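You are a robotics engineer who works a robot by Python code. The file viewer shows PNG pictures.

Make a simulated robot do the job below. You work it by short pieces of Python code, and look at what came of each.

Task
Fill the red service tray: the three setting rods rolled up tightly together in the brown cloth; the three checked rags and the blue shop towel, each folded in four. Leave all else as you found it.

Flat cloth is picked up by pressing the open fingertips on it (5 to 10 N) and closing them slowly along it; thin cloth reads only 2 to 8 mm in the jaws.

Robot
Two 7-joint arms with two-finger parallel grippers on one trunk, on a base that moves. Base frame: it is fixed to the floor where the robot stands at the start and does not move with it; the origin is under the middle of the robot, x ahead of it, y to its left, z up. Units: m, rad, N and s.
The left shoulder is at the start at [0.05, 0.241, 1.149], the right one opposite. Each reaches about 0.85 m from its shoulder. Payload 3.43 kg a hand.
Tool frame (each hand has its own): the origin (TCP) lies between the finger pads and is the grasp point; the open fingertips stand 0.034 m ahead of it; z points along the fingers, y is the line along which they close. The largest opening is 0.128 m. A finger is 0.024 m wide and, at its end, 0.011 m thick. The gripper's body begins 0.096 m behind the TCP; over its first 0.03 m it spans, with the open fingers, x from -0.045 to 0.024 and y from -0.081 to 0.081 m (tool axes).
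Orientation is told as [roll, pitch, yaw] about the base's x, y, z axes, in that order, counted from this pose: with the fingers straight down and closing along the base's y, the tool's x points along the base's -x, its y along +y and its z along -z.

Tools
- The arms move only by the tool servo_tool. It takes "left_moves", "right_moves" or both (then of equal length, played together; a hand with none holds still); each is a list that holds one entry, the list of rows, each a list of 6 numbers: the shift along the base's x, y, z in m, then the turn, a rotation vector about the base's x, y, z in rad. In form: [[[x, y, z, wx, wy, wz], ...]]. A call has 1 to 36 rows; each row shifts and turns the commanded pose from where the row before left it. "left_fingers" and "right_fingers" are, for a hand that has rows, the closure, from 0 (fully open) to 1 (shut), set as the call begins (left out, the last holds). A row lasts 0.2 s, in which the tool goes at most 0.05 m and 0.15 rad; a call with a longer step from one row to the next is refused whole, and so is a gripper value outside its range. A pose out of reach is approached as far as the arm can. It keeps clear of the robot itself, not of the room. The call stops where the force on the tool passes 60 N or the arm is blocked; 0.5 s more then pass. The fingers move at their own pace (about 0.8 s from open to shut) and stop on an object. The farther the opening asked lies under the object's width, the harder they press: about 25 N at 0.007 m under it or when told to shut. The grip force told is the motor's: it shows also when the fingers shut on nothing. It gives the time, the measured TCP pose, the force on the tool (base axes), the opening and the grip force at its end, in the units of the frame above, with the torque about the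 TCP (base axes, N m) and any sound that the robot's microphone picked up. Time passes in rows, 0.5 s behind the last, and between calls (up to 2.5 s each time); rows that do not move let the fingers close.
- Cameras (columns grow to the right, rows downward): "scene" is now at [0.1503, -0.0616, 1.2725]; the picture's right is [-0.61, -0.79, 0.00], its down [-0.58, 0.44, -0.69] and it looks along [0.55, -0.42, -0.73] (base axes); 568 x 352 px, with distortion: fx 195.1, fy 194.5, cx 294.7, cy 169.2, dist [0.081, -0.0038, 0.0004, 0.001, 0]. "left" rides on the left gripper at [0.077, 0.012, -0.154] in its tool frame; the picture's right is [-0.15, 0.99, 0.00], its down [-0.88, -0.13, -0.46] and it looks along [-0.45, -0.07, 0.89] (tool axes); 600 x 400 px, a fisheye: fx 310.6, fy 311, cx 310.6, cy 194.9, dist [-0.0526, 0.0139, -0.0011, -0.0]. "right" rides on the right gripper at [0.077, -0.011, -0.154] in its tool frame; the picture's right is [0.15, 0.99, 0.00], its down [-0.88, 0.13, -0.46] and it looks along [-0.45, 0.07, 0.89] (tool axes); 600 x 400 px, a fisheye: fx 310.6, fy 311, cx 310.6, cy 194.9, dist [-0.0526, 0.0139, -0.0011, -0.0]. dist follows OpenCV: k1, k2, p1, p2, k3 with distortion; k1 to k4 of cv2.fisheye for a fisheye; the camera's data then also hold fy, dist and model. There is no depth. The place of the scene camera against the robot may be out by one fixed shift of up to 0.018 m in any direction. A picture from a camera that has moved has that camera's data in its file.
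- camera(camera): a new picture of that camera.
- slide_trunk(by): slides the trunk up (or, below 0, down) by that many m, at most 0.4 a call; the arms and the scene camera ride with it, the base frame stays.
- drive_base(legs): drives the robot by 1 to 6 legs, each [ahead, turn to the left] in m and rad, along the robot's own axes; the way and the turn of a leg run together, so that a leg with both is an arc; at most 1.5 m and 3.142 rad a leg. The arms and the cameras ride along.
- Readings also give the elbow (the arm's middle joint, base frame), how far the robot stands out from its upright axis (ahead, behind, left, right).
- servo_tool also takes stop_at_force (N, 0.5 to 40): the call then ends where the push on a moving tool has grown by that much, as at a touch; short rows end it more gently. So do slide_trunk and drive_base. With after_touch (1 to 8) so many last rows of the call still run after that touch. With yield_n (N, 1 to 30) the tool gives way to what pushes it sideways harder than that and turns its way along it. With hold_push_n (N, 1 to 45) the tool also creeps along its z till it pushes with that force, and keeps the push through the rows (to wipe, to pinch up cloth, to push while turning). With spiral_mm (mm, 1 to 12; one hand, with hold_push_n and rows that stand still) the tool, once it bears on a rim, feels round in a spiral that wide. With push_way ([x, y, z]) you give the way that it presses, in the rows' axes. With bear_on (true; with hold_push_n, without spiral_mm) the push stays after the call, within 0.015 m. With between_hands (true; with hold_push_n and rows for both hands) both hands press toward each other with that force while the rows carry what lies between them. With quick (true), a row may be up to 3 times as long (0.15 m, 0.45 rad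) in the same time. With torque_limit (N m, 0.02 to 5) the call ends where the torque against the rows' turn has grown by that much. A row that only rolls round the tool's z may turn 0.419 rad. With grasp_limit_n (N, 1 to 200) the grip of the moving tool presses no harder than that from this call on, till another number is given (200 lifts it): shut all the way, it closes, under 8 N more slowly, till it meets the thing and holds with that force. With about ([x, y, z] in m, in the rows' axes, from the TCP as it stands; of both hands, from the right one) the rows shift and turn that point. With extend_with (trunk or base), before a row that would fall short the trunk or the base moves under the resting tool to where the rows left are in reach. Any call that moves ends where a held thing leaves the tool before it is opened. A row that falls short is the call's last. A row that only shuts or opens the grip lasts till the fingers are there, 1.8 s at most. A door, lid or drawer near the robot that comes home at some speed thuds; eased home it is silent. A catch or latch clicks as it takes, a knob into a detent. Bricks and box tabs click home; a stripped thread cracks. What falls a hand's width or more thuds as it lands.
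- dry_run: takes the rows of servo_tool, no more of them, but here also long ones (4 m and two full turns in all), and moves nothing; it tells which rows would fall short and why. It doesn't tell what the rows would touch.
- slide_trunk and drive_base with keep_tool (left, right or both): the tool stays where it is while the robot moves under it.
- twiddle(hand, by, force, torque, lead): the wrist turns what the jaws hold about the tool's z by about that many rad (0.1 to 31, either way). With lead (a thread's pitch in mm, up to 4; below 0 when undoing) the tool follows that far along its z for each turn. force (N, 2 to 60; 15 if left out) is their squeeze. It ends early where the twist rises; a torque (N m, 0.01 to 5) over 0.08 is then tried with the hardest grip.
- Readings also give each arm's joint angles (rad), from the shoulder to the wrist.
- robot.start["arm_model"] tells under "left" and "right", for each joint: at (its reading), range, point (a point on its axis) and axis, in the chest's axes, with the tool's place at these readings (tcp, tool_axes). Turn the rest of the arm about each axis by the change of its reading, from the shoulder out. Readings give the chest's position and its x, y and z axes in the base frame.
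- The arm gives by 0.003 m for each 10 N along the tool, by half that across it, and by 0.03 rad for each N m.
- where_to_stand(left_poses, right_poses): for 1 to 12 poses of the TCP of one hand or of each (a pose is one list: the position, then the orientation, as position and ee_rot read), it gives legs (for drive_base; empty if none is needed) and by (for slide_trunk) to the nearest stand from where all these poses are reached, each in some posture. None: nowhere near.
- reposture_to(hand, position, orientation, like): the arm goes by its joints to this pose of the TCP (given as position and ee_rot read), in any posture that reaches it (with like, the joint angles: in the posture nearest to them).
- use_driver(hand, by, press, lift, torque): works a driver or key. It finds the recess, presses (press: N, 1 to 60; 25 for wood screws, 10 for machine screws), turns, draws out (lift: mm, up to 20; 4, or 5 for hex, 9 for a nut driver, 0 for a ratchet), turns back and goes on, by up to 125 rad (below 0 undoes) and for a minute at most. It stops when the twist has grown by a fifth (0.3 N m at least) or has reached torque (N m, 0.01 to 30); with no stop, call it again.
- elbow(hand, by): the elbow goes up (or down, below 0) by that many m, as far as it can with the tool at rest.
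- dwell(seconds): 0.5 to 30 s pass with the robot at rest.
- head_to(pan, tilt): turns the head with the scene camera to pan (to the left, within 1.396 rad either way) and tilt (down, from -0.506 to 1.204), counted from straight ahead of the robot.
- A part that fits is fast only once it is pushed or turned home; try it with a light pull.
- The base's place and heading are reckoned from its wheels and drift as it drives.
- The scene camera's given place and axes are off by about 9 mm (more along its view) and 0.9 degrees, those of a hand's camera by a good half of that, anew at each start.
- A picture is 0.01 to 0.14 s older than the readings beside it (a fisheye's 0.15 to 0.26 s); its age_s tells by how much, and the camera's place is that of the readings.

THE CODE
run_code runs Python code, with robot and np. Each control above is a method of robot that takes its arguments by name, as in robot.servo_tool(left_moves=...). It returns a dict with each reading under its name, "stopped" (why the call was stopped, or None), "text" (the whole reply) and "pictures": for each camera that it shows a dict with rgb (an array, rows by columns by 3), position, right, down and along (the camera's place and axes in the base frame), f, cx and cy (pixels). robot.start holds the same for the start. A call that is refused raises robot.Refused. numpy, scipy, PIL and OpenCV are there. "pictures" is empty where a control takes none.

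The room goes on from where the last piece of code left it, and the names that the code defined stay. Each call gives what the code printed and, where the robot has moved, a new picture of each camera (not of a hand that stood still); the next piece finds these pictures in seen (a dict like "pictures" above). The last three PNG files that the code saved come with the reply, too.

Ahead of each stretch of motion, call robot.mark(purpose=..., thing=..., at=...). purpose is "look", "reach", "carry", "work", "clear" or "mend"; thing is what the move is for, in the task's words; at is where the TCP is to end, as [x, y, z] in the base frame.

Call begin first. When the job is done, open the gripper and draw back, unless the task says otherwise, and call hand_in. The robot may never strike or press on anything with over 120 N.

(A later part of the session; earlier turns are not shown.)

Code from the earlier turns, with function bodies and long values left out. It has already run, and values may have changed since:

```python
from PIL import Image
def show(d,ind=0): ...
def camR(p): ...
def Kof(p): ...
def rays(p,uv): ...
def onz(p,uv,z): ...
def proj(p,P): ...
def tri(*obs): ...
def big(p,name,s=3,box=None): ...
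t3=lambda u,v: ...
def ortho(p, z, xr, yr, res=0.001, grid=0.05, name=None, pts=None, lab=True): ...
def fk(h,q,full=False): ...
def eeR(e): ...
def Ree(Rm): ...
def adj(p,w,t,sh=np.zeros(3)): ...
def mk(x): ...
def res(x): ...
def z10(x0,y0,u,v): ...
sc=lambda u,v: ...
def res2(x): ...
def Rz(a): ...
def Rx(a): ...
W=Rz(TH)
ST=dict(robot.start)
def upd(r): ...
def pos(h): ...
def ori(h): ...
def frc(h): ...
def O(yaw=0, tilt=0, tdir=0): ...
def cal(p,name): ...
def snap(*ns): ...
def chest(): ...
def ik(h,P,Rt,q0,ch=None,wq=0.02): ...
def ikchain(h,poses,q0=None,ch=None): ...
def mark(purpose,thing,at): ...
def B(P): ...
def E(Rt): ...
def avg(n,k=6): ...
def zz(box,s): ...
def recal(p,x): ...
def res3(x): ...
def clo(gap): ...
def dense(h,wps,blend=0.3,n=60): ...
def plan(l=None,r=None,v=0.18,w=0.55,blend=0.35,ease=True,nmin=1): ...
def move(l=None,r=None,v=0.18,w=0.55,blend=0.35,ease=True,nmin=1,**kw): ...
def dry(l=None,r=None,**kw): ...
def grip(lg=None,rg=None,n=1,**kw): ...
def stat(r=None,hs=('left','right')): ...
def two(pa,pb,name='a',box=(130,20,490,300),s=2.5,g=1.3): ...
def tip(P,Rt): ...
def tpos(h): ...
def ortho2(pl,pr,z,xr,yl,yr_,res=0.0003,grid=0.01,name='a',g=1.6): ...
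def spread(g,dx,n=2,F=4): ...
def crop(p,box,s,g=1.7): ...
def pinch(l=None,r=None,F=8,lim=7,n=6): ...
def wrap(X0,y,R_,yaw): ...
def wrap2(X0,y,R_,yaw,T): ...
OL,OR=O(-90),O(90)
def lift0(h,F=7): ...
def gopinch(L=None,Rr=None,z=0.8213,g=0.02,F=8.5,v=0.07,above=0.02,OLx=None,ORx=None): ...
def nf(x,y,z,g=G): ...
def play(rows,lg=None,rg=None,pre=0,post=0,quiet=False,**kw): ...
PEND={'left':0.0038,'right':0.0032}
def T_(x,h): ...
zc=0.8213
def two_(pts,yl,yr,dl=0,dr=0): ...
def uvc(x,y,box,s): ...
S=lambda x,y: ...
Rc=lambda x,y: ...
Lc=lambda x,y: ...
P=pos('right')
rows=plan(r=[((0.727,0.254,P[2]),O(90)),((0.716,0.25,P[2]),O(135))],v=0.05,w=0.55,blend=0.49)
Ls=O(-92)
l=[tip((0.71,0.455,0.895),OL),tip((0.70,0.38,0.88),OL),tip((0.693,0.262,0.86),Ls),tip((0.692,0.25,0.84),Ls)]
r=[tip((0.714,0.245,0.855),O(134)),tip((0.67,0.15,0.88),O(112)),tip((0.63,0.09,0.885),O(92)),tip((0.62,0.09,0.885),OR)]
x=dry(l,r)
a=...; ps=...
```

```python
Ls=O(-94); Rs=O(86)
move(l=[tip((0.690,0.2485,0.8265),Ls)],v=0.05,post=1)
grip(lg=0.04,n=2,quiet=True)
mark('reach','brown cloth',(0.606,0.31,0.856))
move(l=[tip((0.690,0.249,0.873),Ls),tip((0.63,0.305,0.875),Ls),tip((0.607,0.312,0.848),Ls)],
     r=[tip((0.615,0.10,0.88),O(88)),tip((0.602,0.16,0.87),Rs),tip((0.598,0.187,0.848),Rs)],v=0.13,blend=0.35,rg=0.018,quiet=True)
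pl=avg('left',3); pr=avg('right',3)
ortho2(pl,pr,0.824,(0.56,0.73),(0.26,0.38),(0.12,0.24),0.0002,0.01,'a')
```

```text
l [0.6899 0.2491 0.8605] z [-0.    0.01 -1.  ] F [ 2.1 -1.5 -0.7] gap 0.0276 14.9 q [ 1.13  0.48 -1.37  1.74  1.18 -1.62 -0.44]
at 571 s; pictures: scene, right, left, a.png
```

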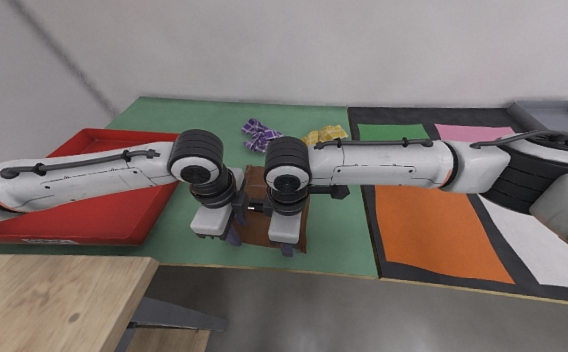

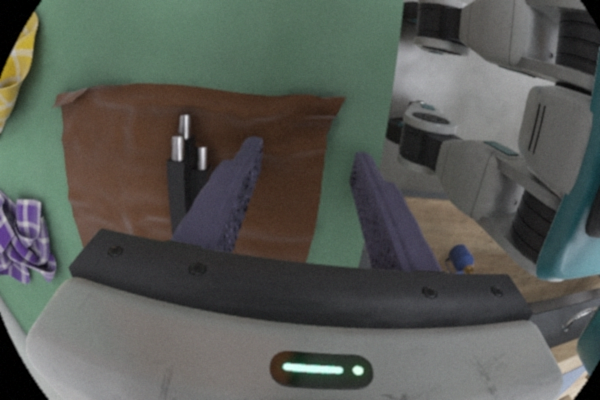

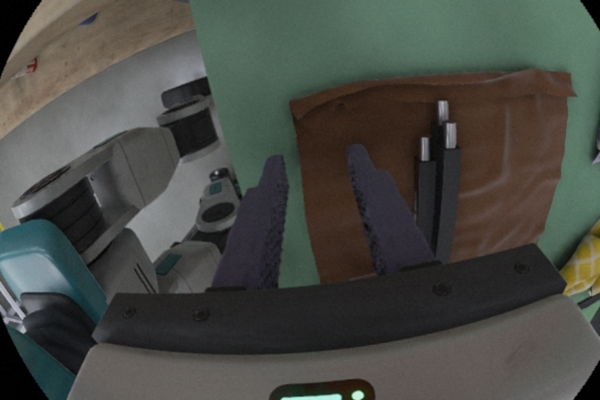

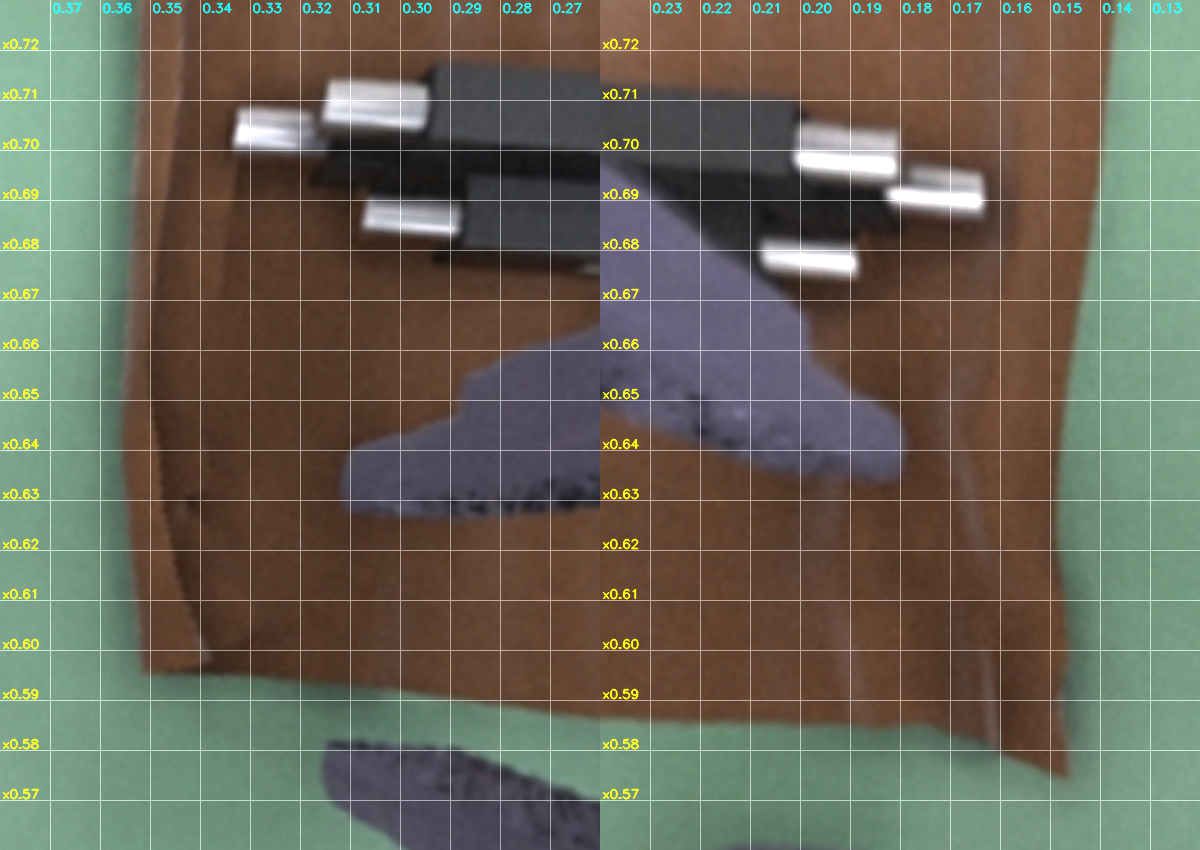

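```python
def pinch2(L=None,Rr=None,La=None,Ra=None,z=0.8213,g=0.018,F=8,gc=0.001,shift=(0,0),v=0.06,above=None,lim=7):
    La=OL if La is None else La; Ra=OR if Ra is None else Ra
    hs=[h for h,x in(('left',L),('right',Rr)) if x is not None]
    def wp(P,R_): return None if P is None else ([tip((P[0],P[1],z+above),R_)] if above else [])+[tip((P[0],P[1],z+0.0015),R_)]
    need=max(abs(ST[h+'_finger_gap']-g) for h in hs)
    move(l=wp(L,La),r=wp(Rr,Ra),v=v,blend=0.25,lg=g if L is not None else None,rg=g if Rr is not None else None,grasp_limit_n=14,pre=2 if need>0.025 else 0,quiet=True)
    print('gaps before press',[ST[h+'_finger_gap'] for h in hs])
    play({h:np.zeros((3,6)) for h in hs},hold_push_n=F,quiet=True)
    rows=np.zeros((6,6))
    for i in (1,2,3): rows[i,:3]=W@np.array([shift[0]/3,shift[1]/3,0])
    return play({h:rows for h in hs},lg=gc if L is not None else None,rg=gc if Rr is not None else None,grasp_limit_n=lim,hold_push_n=F)
print(ST['right_finger_gap'])
pinch2((0.607,0.311),(0.599,0.187),Ls,Rs,shift=(0.005,0),v=0.045)
pl=avg('left',2); pr=avg('right',2)
ortho2(pl,pr,0.829,(0.56,0.73),(0.26,0.38),(0.12,0.24),0.0002,0.01,'a')
```

```text
0.0702
gaps before press [0.0175, 0.0173]
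  l [0.6118 0.3107 0.8553] z [ 0. -0. -1.] F [-0.8  0.9  9.7] gap 0.0 19.5 q [ 1.03  0.77 -1.39  2.11  1.14 -1.59 -0.34]
  r [0.6033 0.1868 0.8551] z [ 0.  0. -1.] F [-2.8  1.   6.7] gap 0.0021 5.8 q [ 1.23  0.15 -1.61  1.76  1.22 -1.54  0.1 ]
at 579 s; pictures: scene, right, left, a.png
```

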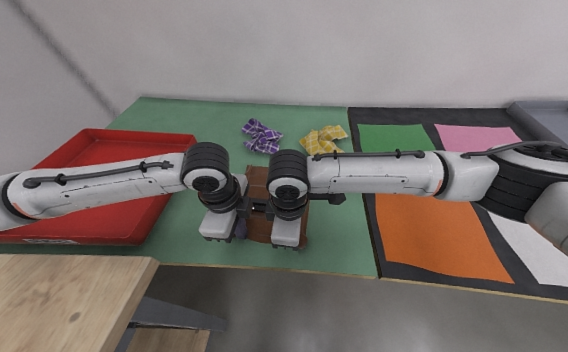

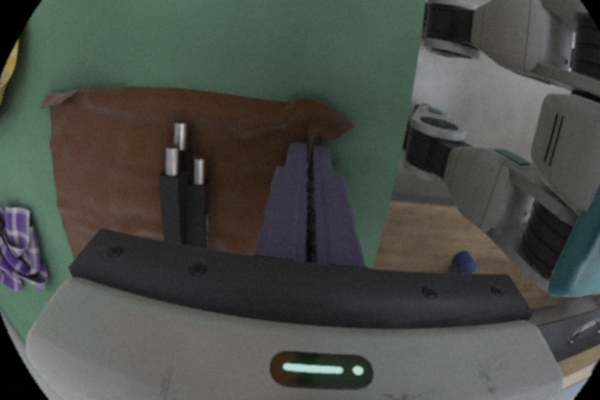

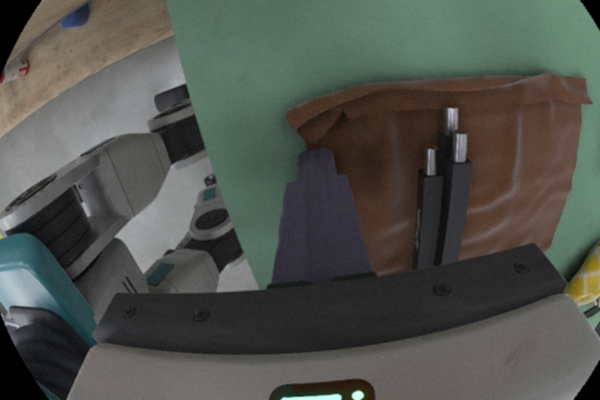

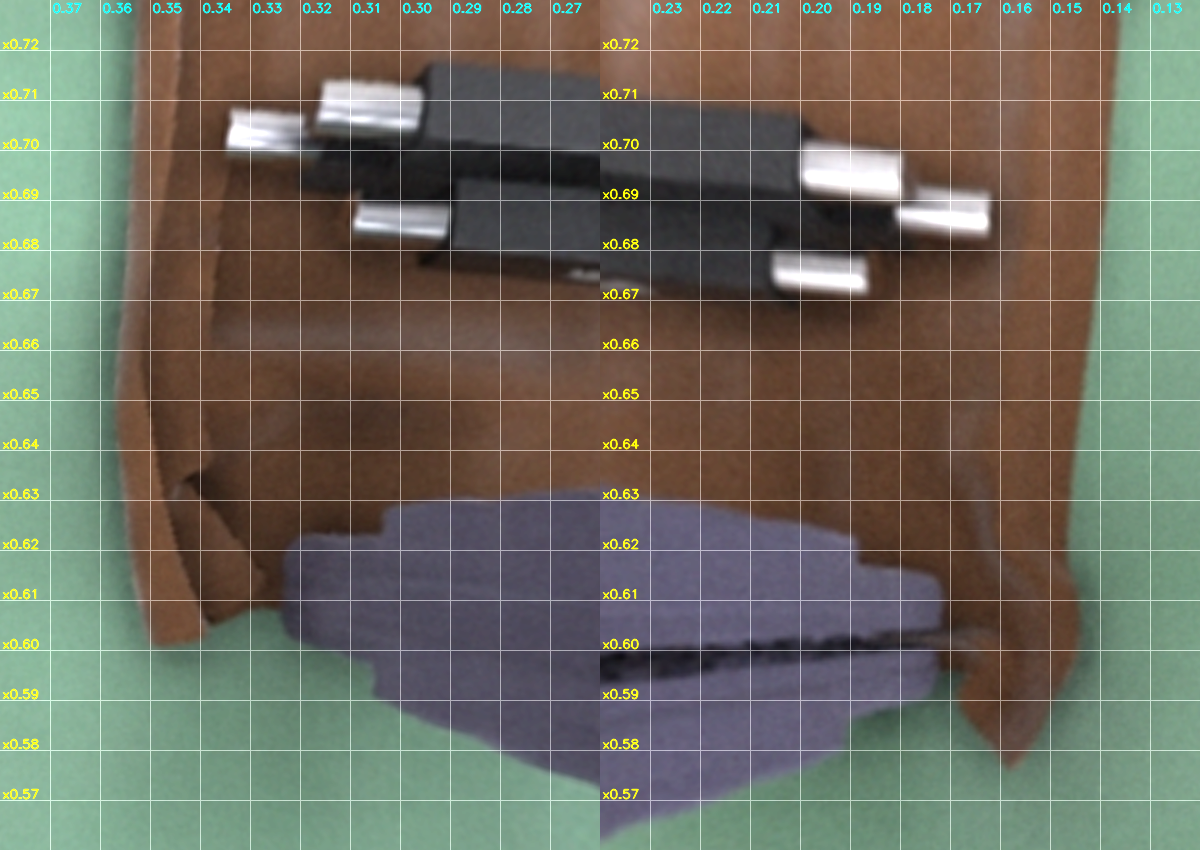

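```python
mark('mend','brown cloth',(0.618,0.305,0.856))
move(l=[tip((0.613,0.309,0.829),Ls),tip((0.616,0.306,0.834),Ls)],v=0.05,lg=0.02,pre=0,post=2,quiet=True,grasp_limit_n=14)
pl=avg('left',3)
a=ortho(pl,0.823,(0.57,0.68),(0.26,0.38),0.00015,0.01); Image.fromarray(np.clip(a*1.8,0,255).astype(np.uint8)).save('a.png')
```

```text
at 581 s; pictures: scene, left, a.png
```

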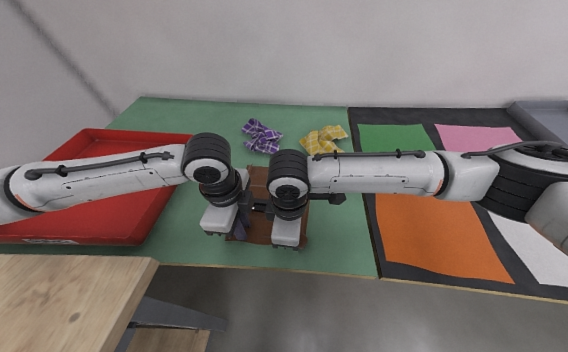

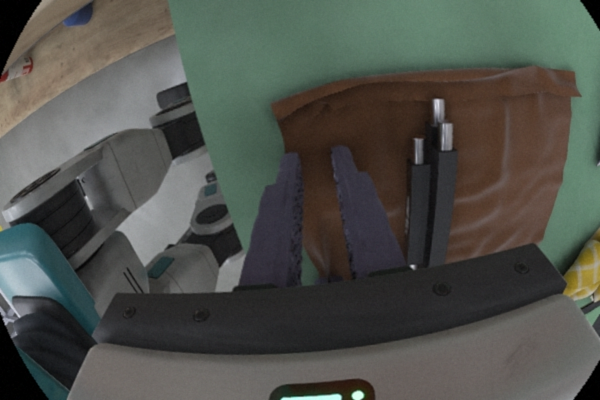

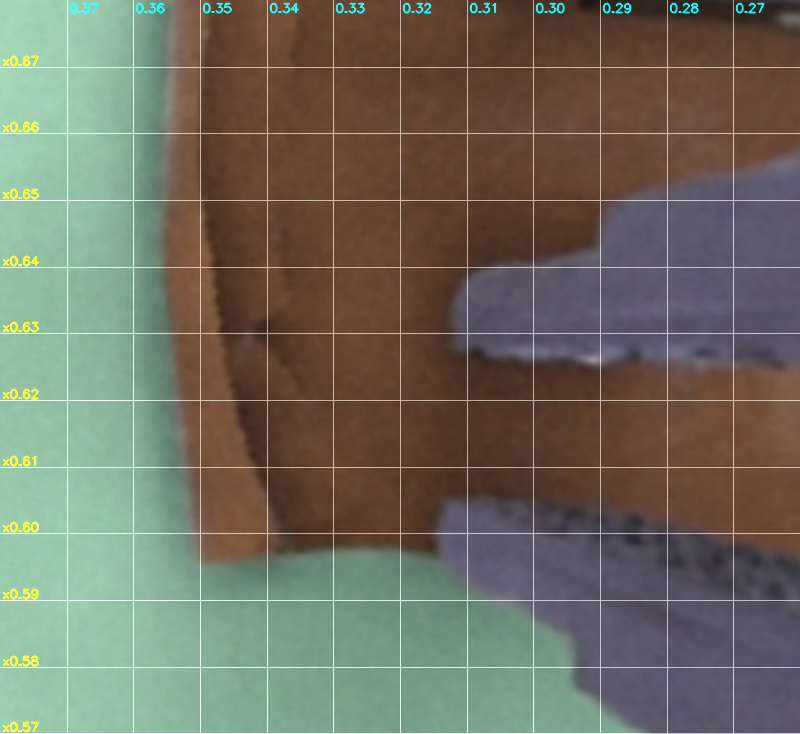

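```python
pinch2((0.613,0.302),None,Ls,g=0.02,F=8.5,gc=0,shift=(0.002,0),v=0.04)
pl=avg('left',2); pr=avg('right',2)
ortho2(pl,pr,0.829,(0.56,0.73),(0.26,0.38),(0.12,0.24),0.0002,0.01,'a'); stat()
```

```text
gaps before press [0.02]
  l [0.6147 0.3012 0.8554] z [ 0.  0. -1.] F [ 0.  -3.8  4.4] gap 0.0021 8.2 q [ 1.04  0.73 -1.39  2.09  1.14 -1.61 -0.32]
  l [0.6147 0.3012 0.8554] z [ 0.  0. -1.] F [ 0.  -3.8  4.4] gap 0.0021 8.2 q [ 1.04  0.73 -1.39  2.09  1.14 -1.61 -0.32]
  r [0.6037 0.1869 0.8551] z [ 0.  0. -1.] F [-2.9  1.1  8. ] gap 0.0021 5.1 q [ 1.23  0.15 -1.61  1.76  1.22 -1.54  0.1 ]
at 586 s; pictures: scene, left, a.png
```

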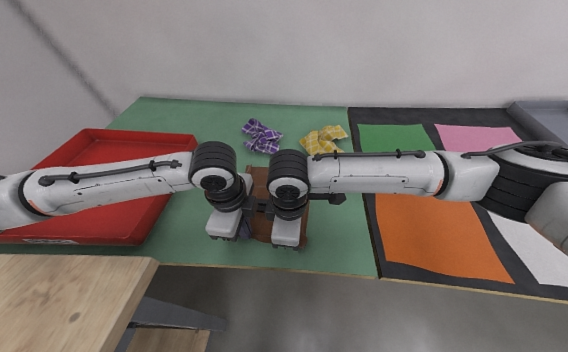

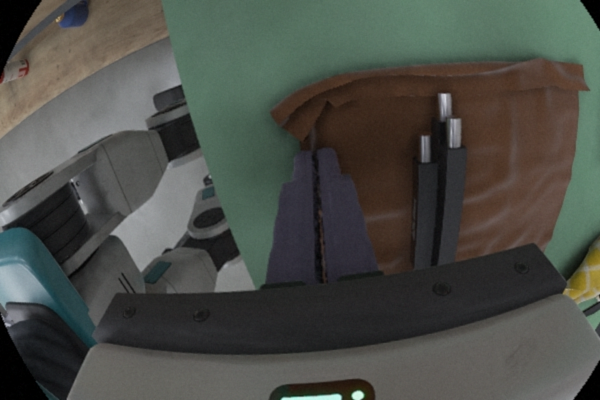

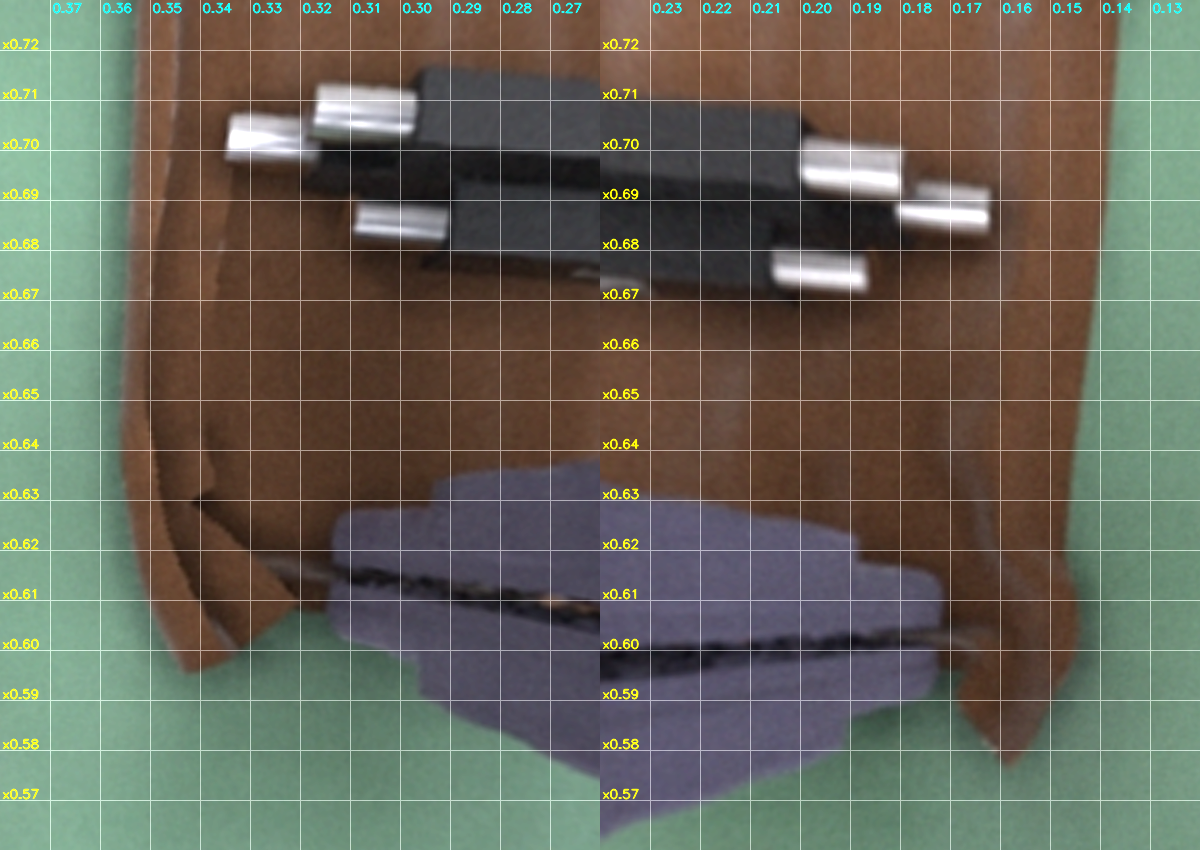

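```python
mark('work','brown cloth',(0.722,0.30,0.88))
rel=[(-0.054,0.030,0),(-0.031,0.053,3),(0.0,0.0625,6),(0.031,0.050,9),(0.043,0.033,7),(0.0425,0.024,3)]
l=[tip((0.678+dx,0.301-0.07*(dx+0.063),zc+h),O(-94,t,176)) for dx,h,t in rel]; r=[tip((0.668+dx,0.186-0.07*(dx+0.063),zc+h),O(86,t,176)) for dx,h,t in rel]
x=dry(l,r)
if 'every row' in x['text']:
    move(l=l,r=r,v=0.06,blend=0.45,post=1)
    pl=avg('left',2); pr=avg('right',2); ps=avg('scene',4)
    two(pl,pr,'c',box=(150,20,470,280),s=2.8,g=1.6)
    Image.fromarray(crop(ps,(205,155,335,245),9,2.0)).save('b.png')
```

```text
DRY every row is in reach
  l [0.7234 0.2936 0.8813] z [-0.05  0.01 -1.  ] F [3.  0.2 7.8] gap 0.0021 8.2 q [ 1.17  0.55 -1.31  1.63  1.27 -1.66 -0.61]
  r [0.7126 0.1778 0.8799] z [-0.05  0.01 -1.  ] F [-0.6 -0.5  5.3] gap 0.0021 5.6 q [ 1.3   0.1  -1.49  1.33  1.35 -1.57 -0.28]
at 589 s; pictures: scene, right, left, c.png, b.png
```

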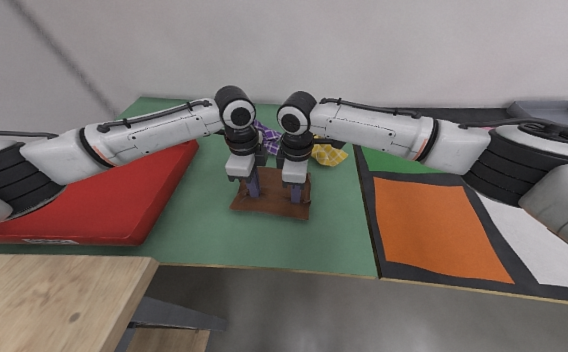

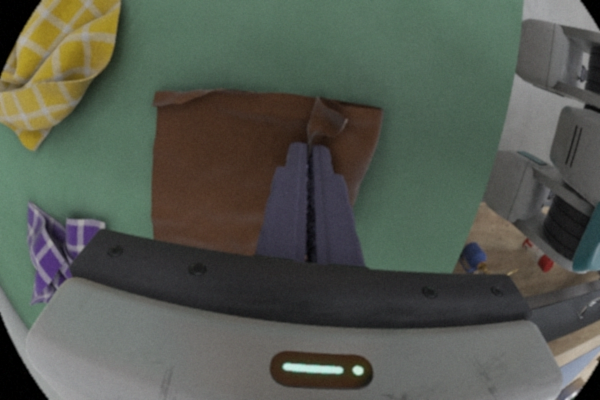

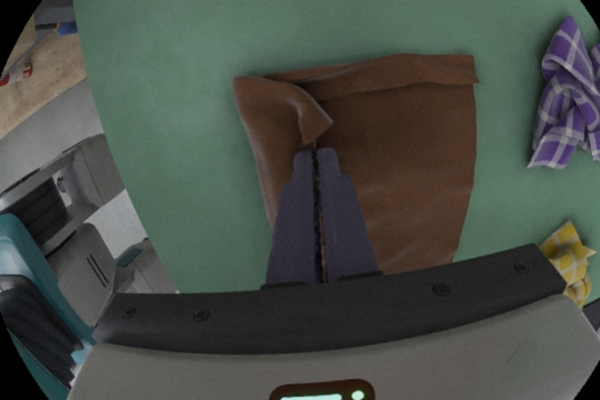

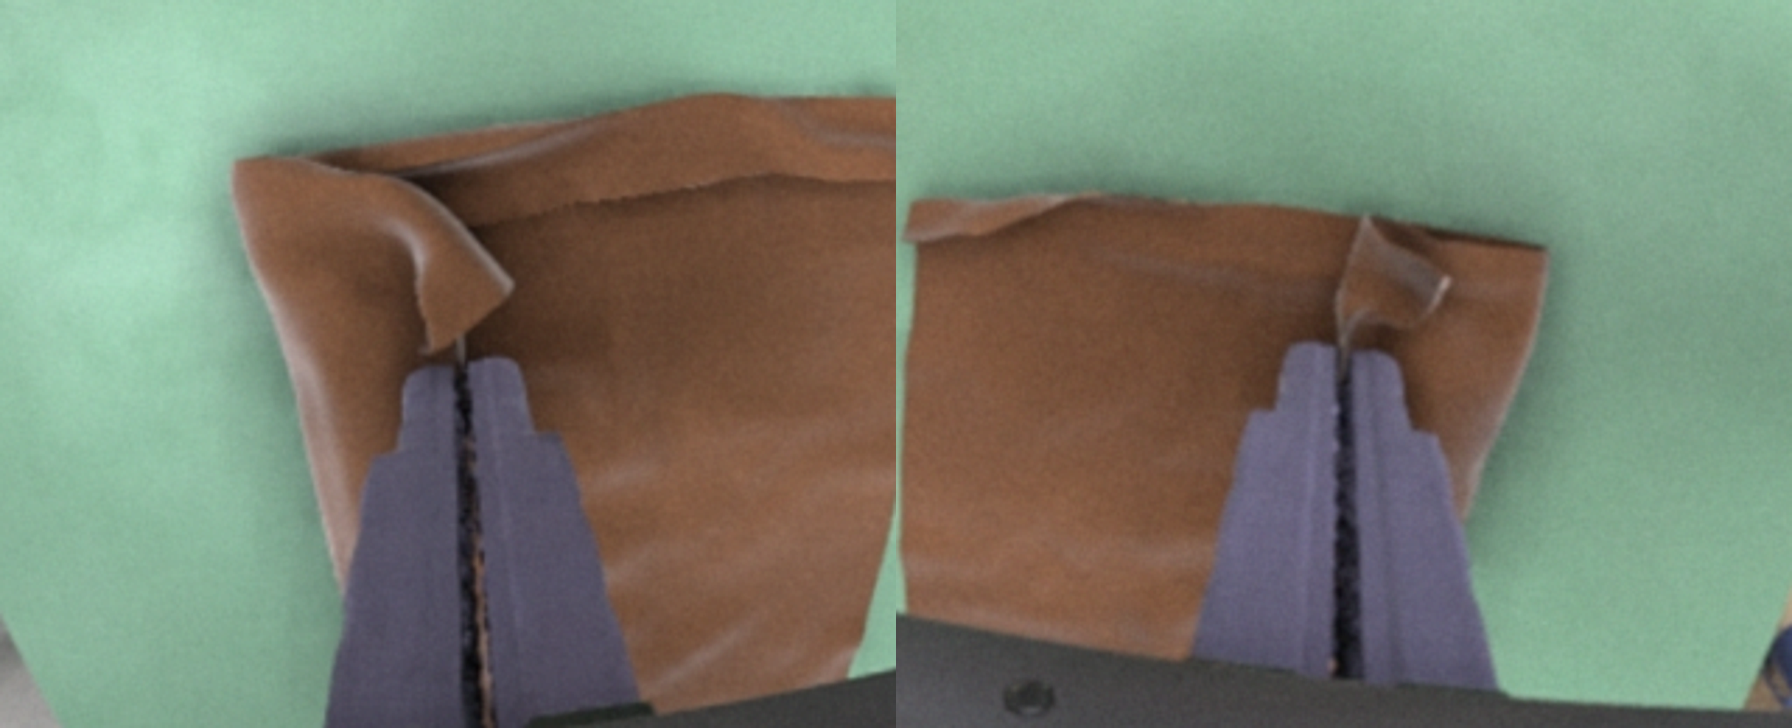

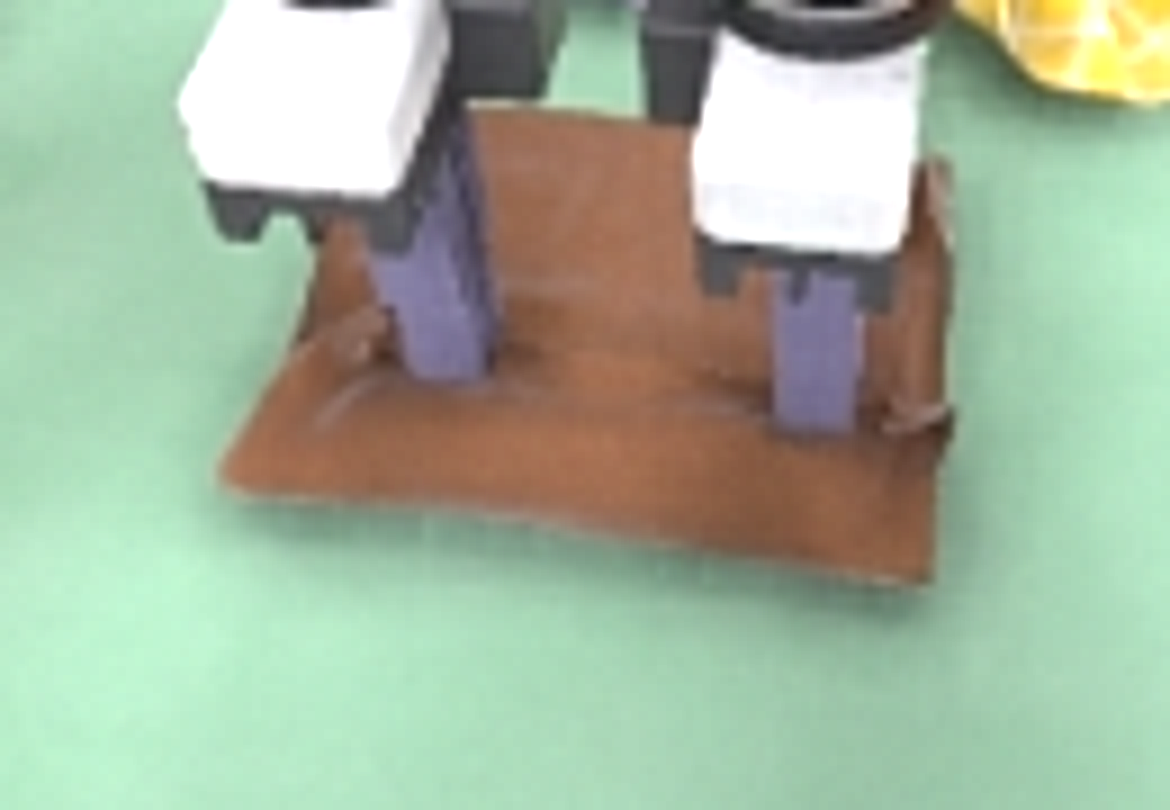

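```python
ortho2(pl,pr,0.83,(0.63,0.78),(0.26,0.38),(0.11,0.23),0.0002,0.01,'a',g=1.9)
a=ortho(ps,0.835,(0.60,0.80),(0.10,0.40),0.0003,0.01); Image.fromarray(np.clip(a*2.0,0,255).astype(np.uint8)).save('b.png')
```

```text
at 589 s; pictures: a.png, b.png
```

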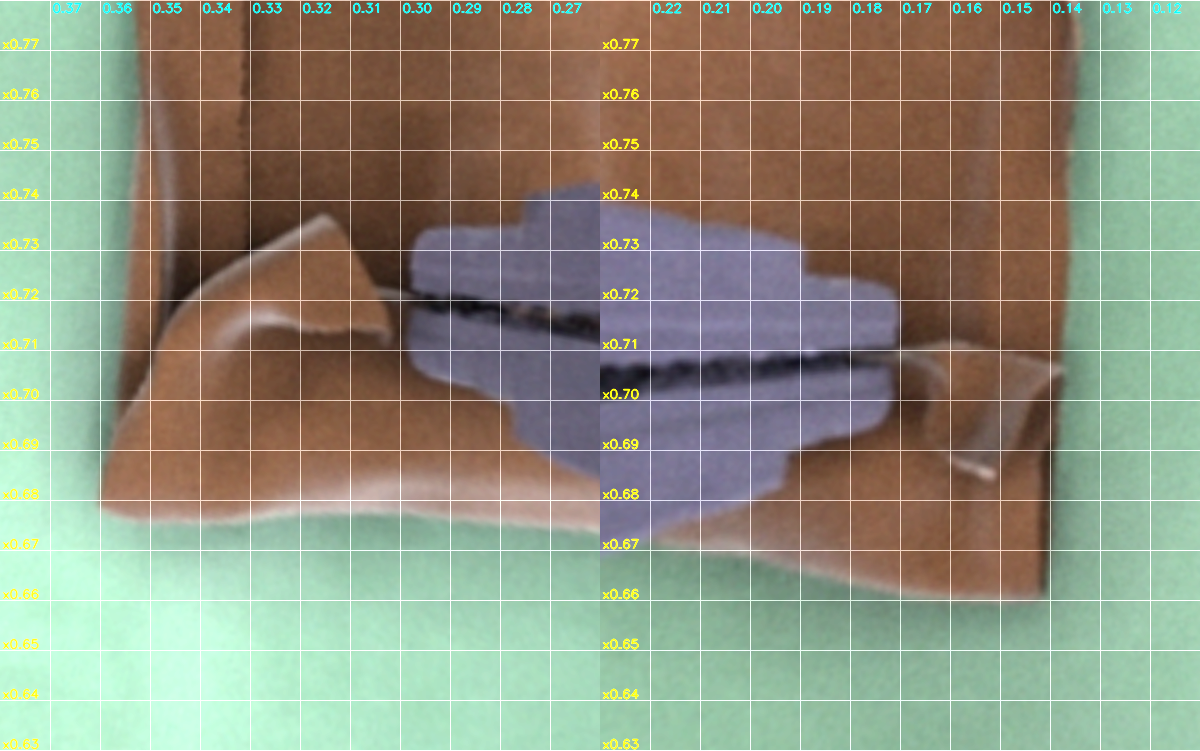

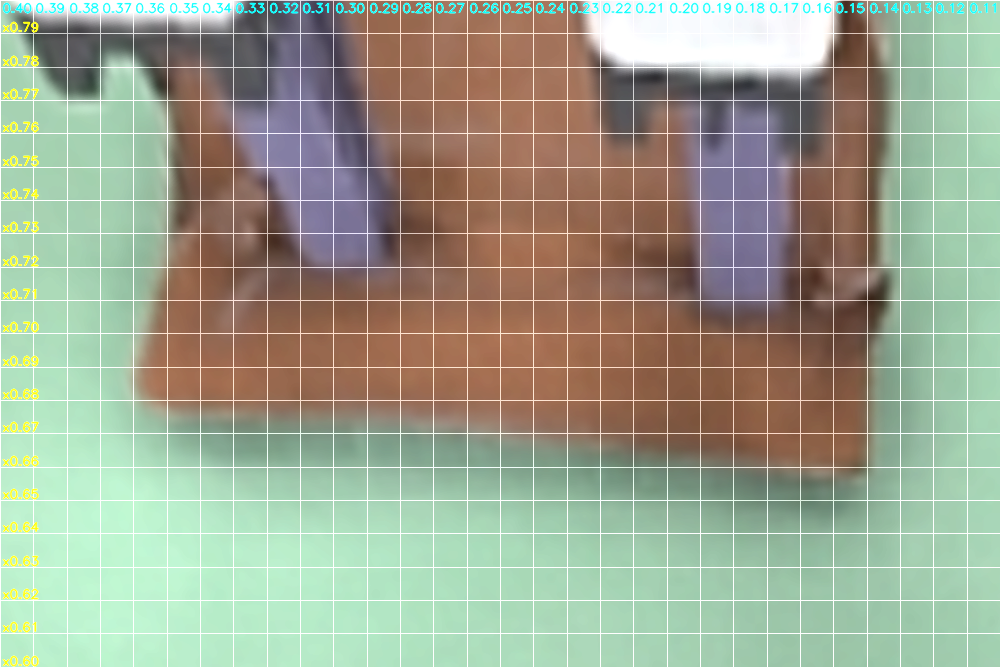

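```python
pL=pos('left'); pR=pos('right')
move(l=[(pL+np.array([0.003,0,0.006]),ori('left'))],r=[(pR+np.array([0.003,0,0.006]),ori('right'))],v=0.04,ease=False,quiet=True)
grip(lg=0.012,rg=0.012,n=3,quiet=True,grasp_limit_n=14)
mark('reach','brown cloth',(0.828,0.30,0.88))
move(l=[tip((0.735,0.293,0.856),O(-94,2,176)),tip((0.78,0.297,0.885),Ls),tip((0.826,0.30,0.86),Ls)],r=[tip((0.724,0.177,0.855),O(86,2,176)),tip((0.77,0.18,0.885),O(86,3,0)),tip((0.816,0.182,0.86),Rs)],v=0.1,blend=0.35,post=2)
pl=avg('left',3); pr=avg('right',3); ps=avg('scene',4)
two(pl,pr,'c',box=(100,0,520,290),s=2.2,g=1.6)
Image.fromarray(crop(ps,(205,155,335,245),9,2.0)).save('b.png')
ortho2(pl,pr,0.823,(0.65,0.87),(0.25,0.38),(0.11,0.24),0.00025,0.01,'a')
```

```text
l [0.826  0.2993 0.8943] z [-0. -0. -1.] F [ 1.4 -0.2  1.5] gap 0.0122 0.0 q [ 1.28  0.38 -1.31  1.16  1.26 -1.6  -0.89]
  r [0.8157 0.1816 0.8936] z [ 0.   -0.01 -1.  ] F [-1.3  0.5  0.8] gap 0.0122 0.1 q [ 1.38 -0.12 -1.48  0.76  1.34 -1.52 -0.63]
at 593 s; pictures: scene, right, left, c.png, b.png, a.png
```

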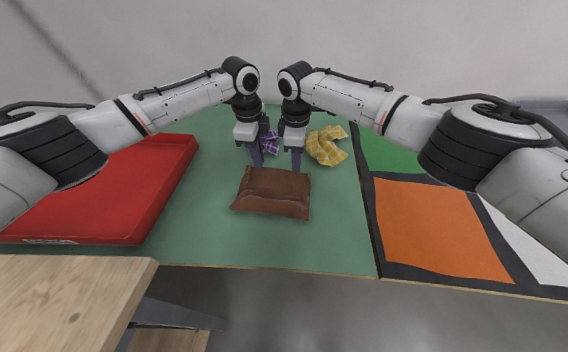

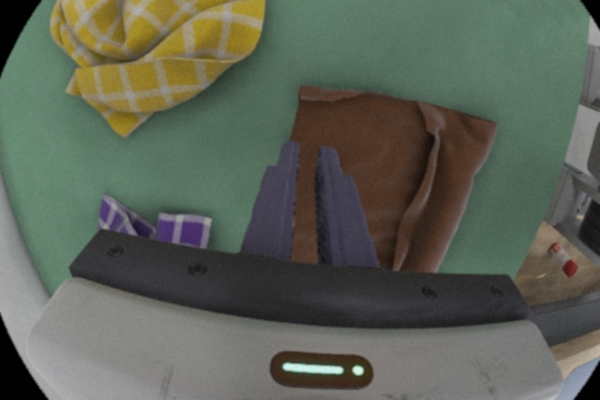

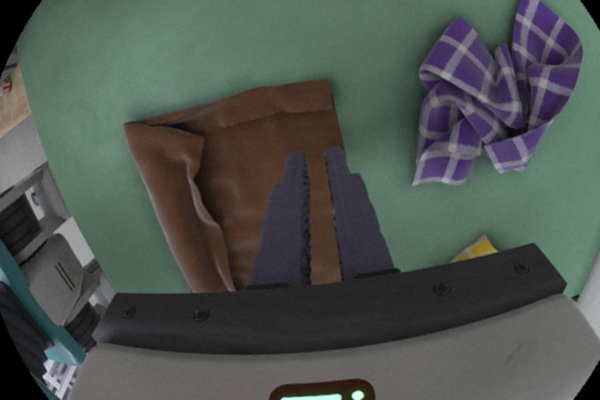

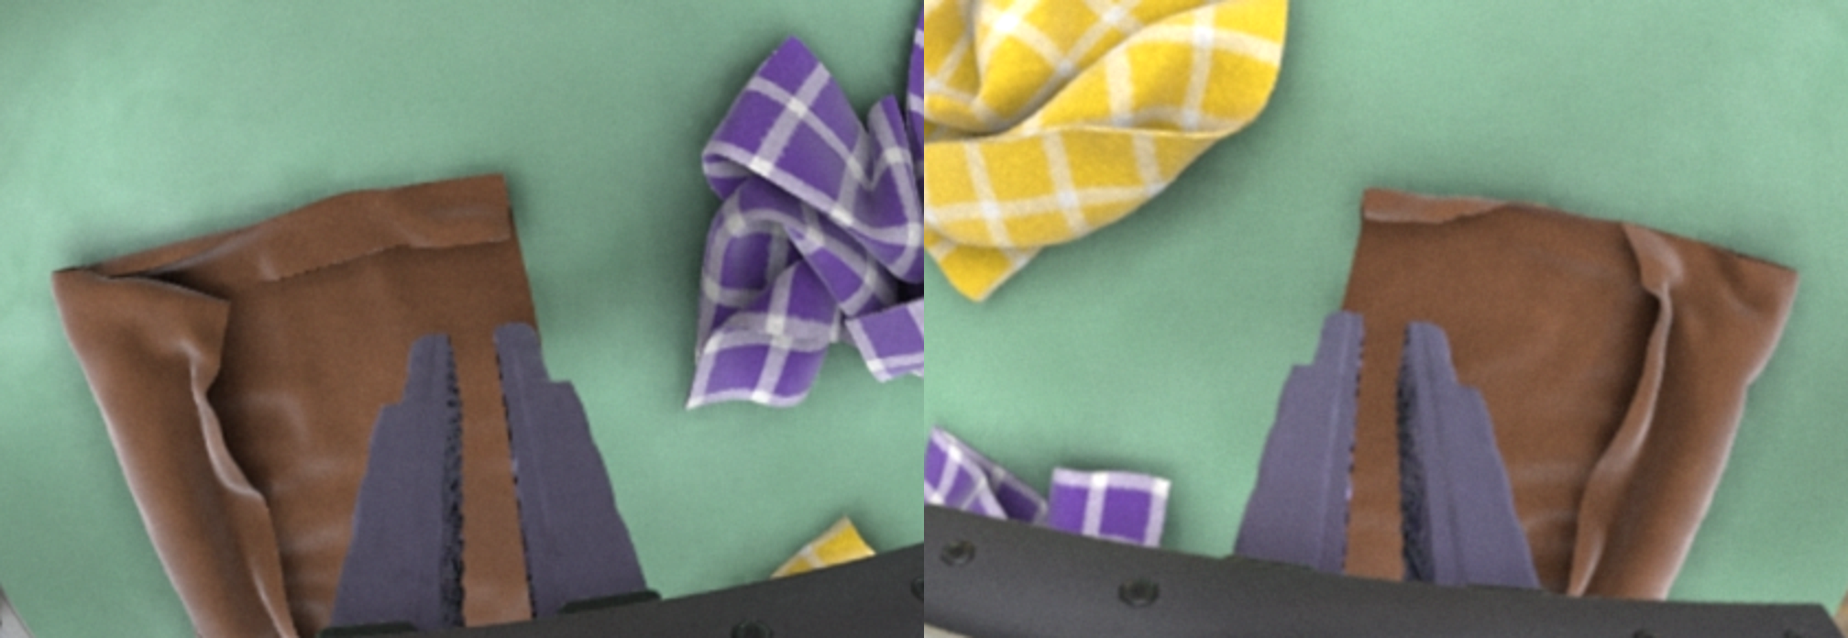

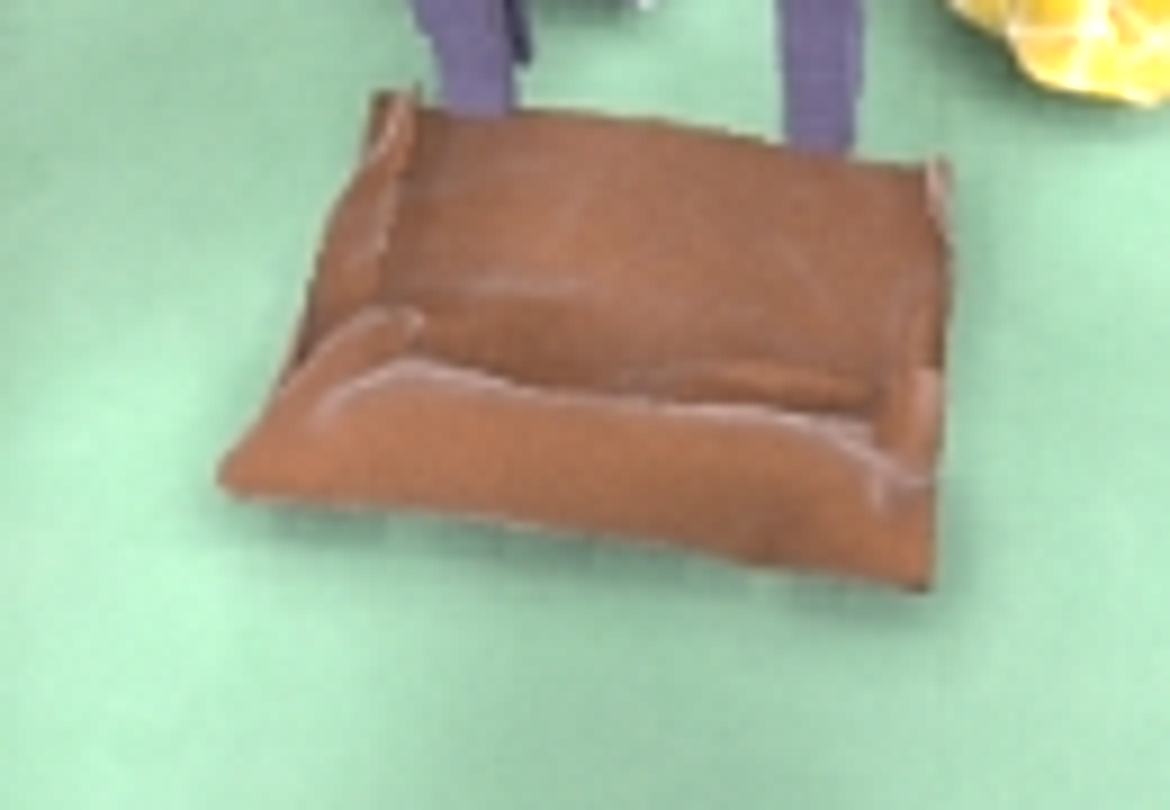

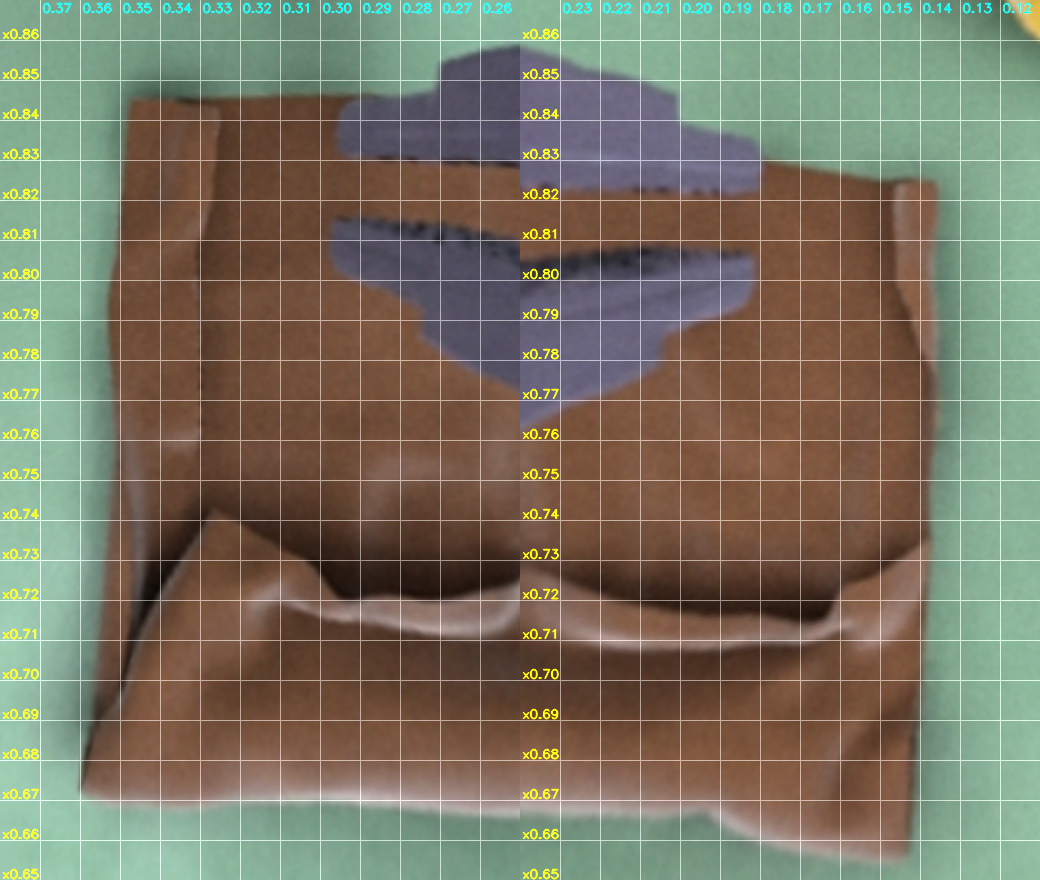

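```python
pinch2((0.8305,0.298),(0.815,0.183),Ls,Rs,g=0.02,F=8.5,gc=0,shift=(-0.002,0),v=0.05)
pl=avg('left',2); pr=avg('right',2)
ortho2(pl,pr,0.823,(0.65,0.87),(0.25,0.38),(0.11,0.24),0.00025,0.01,'a')
```

```text
gaps before press [0.02, 0.02]
  l [0.8291 0.2978 0.8553] z [ 0. -0. -1.] F [3.8 0.1 8.2] gap 0.0021 5.7 q [ 1.22  0.35 -1.32  1.09  1.22 -1.52 -0.92]
  r [0.8145 0.1842 0.855 ] z [ 0.    0.01 -1.  ] F [1.8 1.6 9.2] gap 0.0021 7.8 q [ 1.31 -0.14 -1.48  0.69  1.31 -1.44 -0.67]
at 598 s; pictures: scene, right, left, a.png
```

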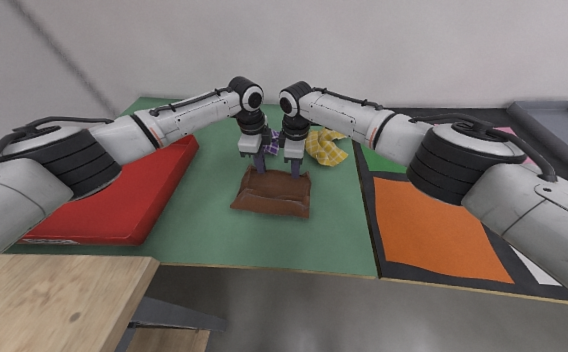

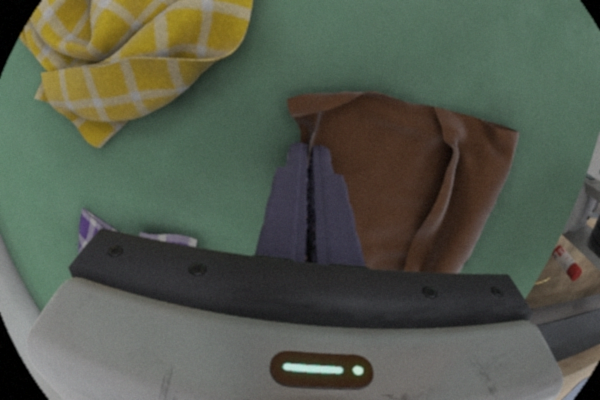

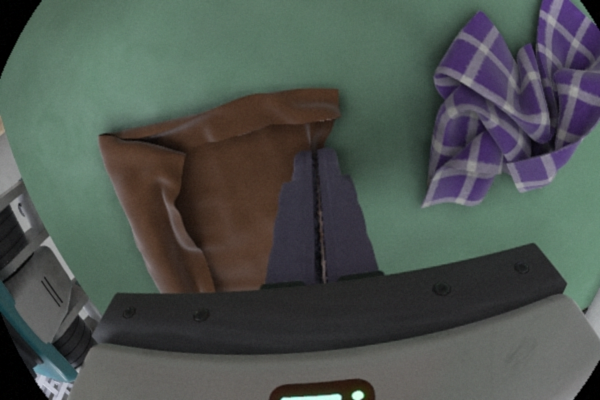

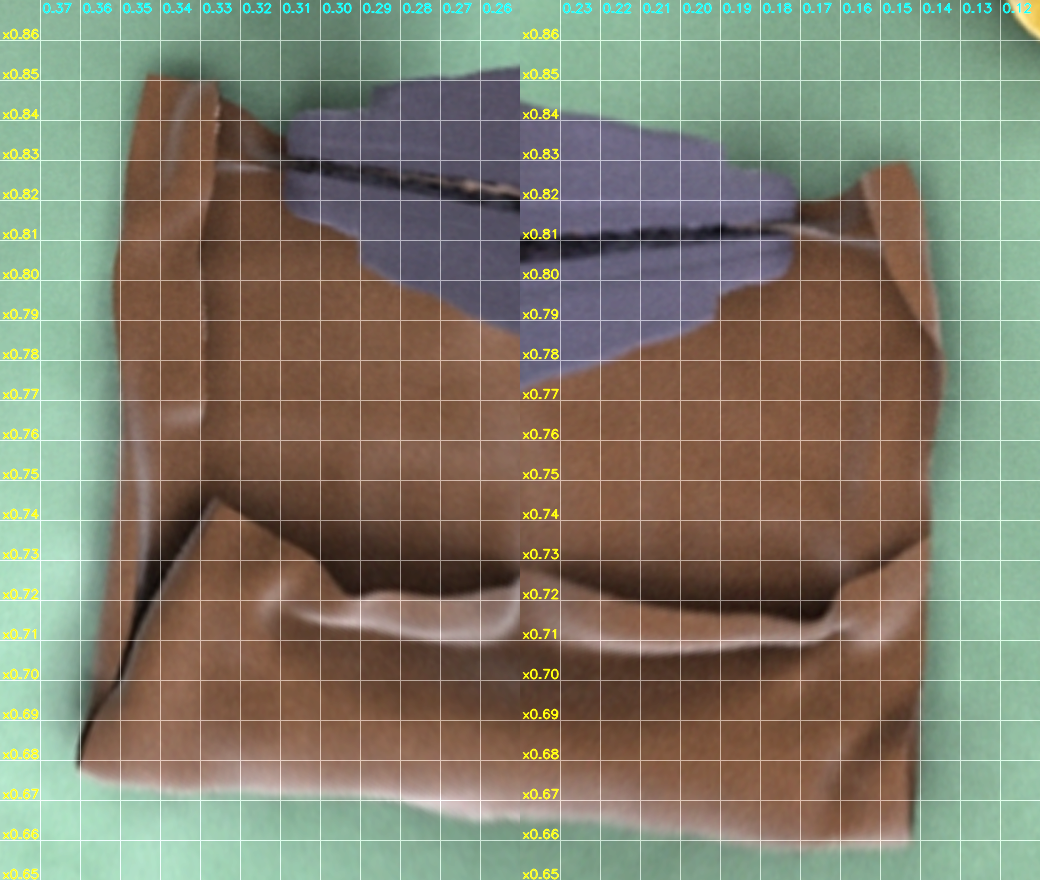

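```python
mark('work','brown cloth',(0.63,0.30,0.865))
def arc(b,Lf,y0):
    pts=[]
    for a in (20,45,70,90): pts.append((b+(Lf-0.004)*np.cos(np.radians(a)),(Lf-0.004)*np.sin(np.radians(a))))
    for a in (115,140,165): pts.append((b+0.002+(Lf-0.036)*np.cos(np.radians(a)),0.032+(Lf-0.036)*np.sin(np.radians(a))))
    pts.append((b-(Lf-0.037),0.022))
    return [(x,y0-0.07*(x-(b+Lf)),zc+h) for x,h in pts]
l=[tip(p,Ls) for p in arc(0.708,0.121,0.298)]; r=[tip(p,Rs) for p in arc(0.698,0.1165,0.183)]
x=dry(l,r)
if 'every row' in x['text']:
    move(l=l,r=r,v=0.08,blend=0.45,post=1,lg=0,rg=0,grasp_limit_n=9)
    pl=avg('left',2); pr=avg('right',2); ps=avg('scene',4)
    two(pl,pr,'c',box=(150,20,470,280),s=2.8,g=1.6)
    Image.fromarray(crop(ps,(205,155,335,245),9,2.0)).save('b.png')
    ortho2(pl,pr,0.83,(0.60,0.76),(0.26,0.39),(0.11,0.24),0.00022,0.01,'a',g=1.8)
```

```text
DRY every row is in reach
  l [0.6232 0.3132 0.8756] z [-0. -0. -1.] F [ 2.1 -1.7  2. ] gap 0.0021 10.0 q [ 1.11  0.77 -1.39  2.09  1.22 -1.61 -0.35]
  r [0.618  0.1962 0.875 ] z [-0. -0. -1.] F [ 0.7  1.6 -0.1] gap 0.0021 8.3 q [ 1.24  0.12 -1.55  1.7   1.25 -1.6   0.07]
at 603 s; pictures: scene, right, left, c.png, b.png, a.png
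```

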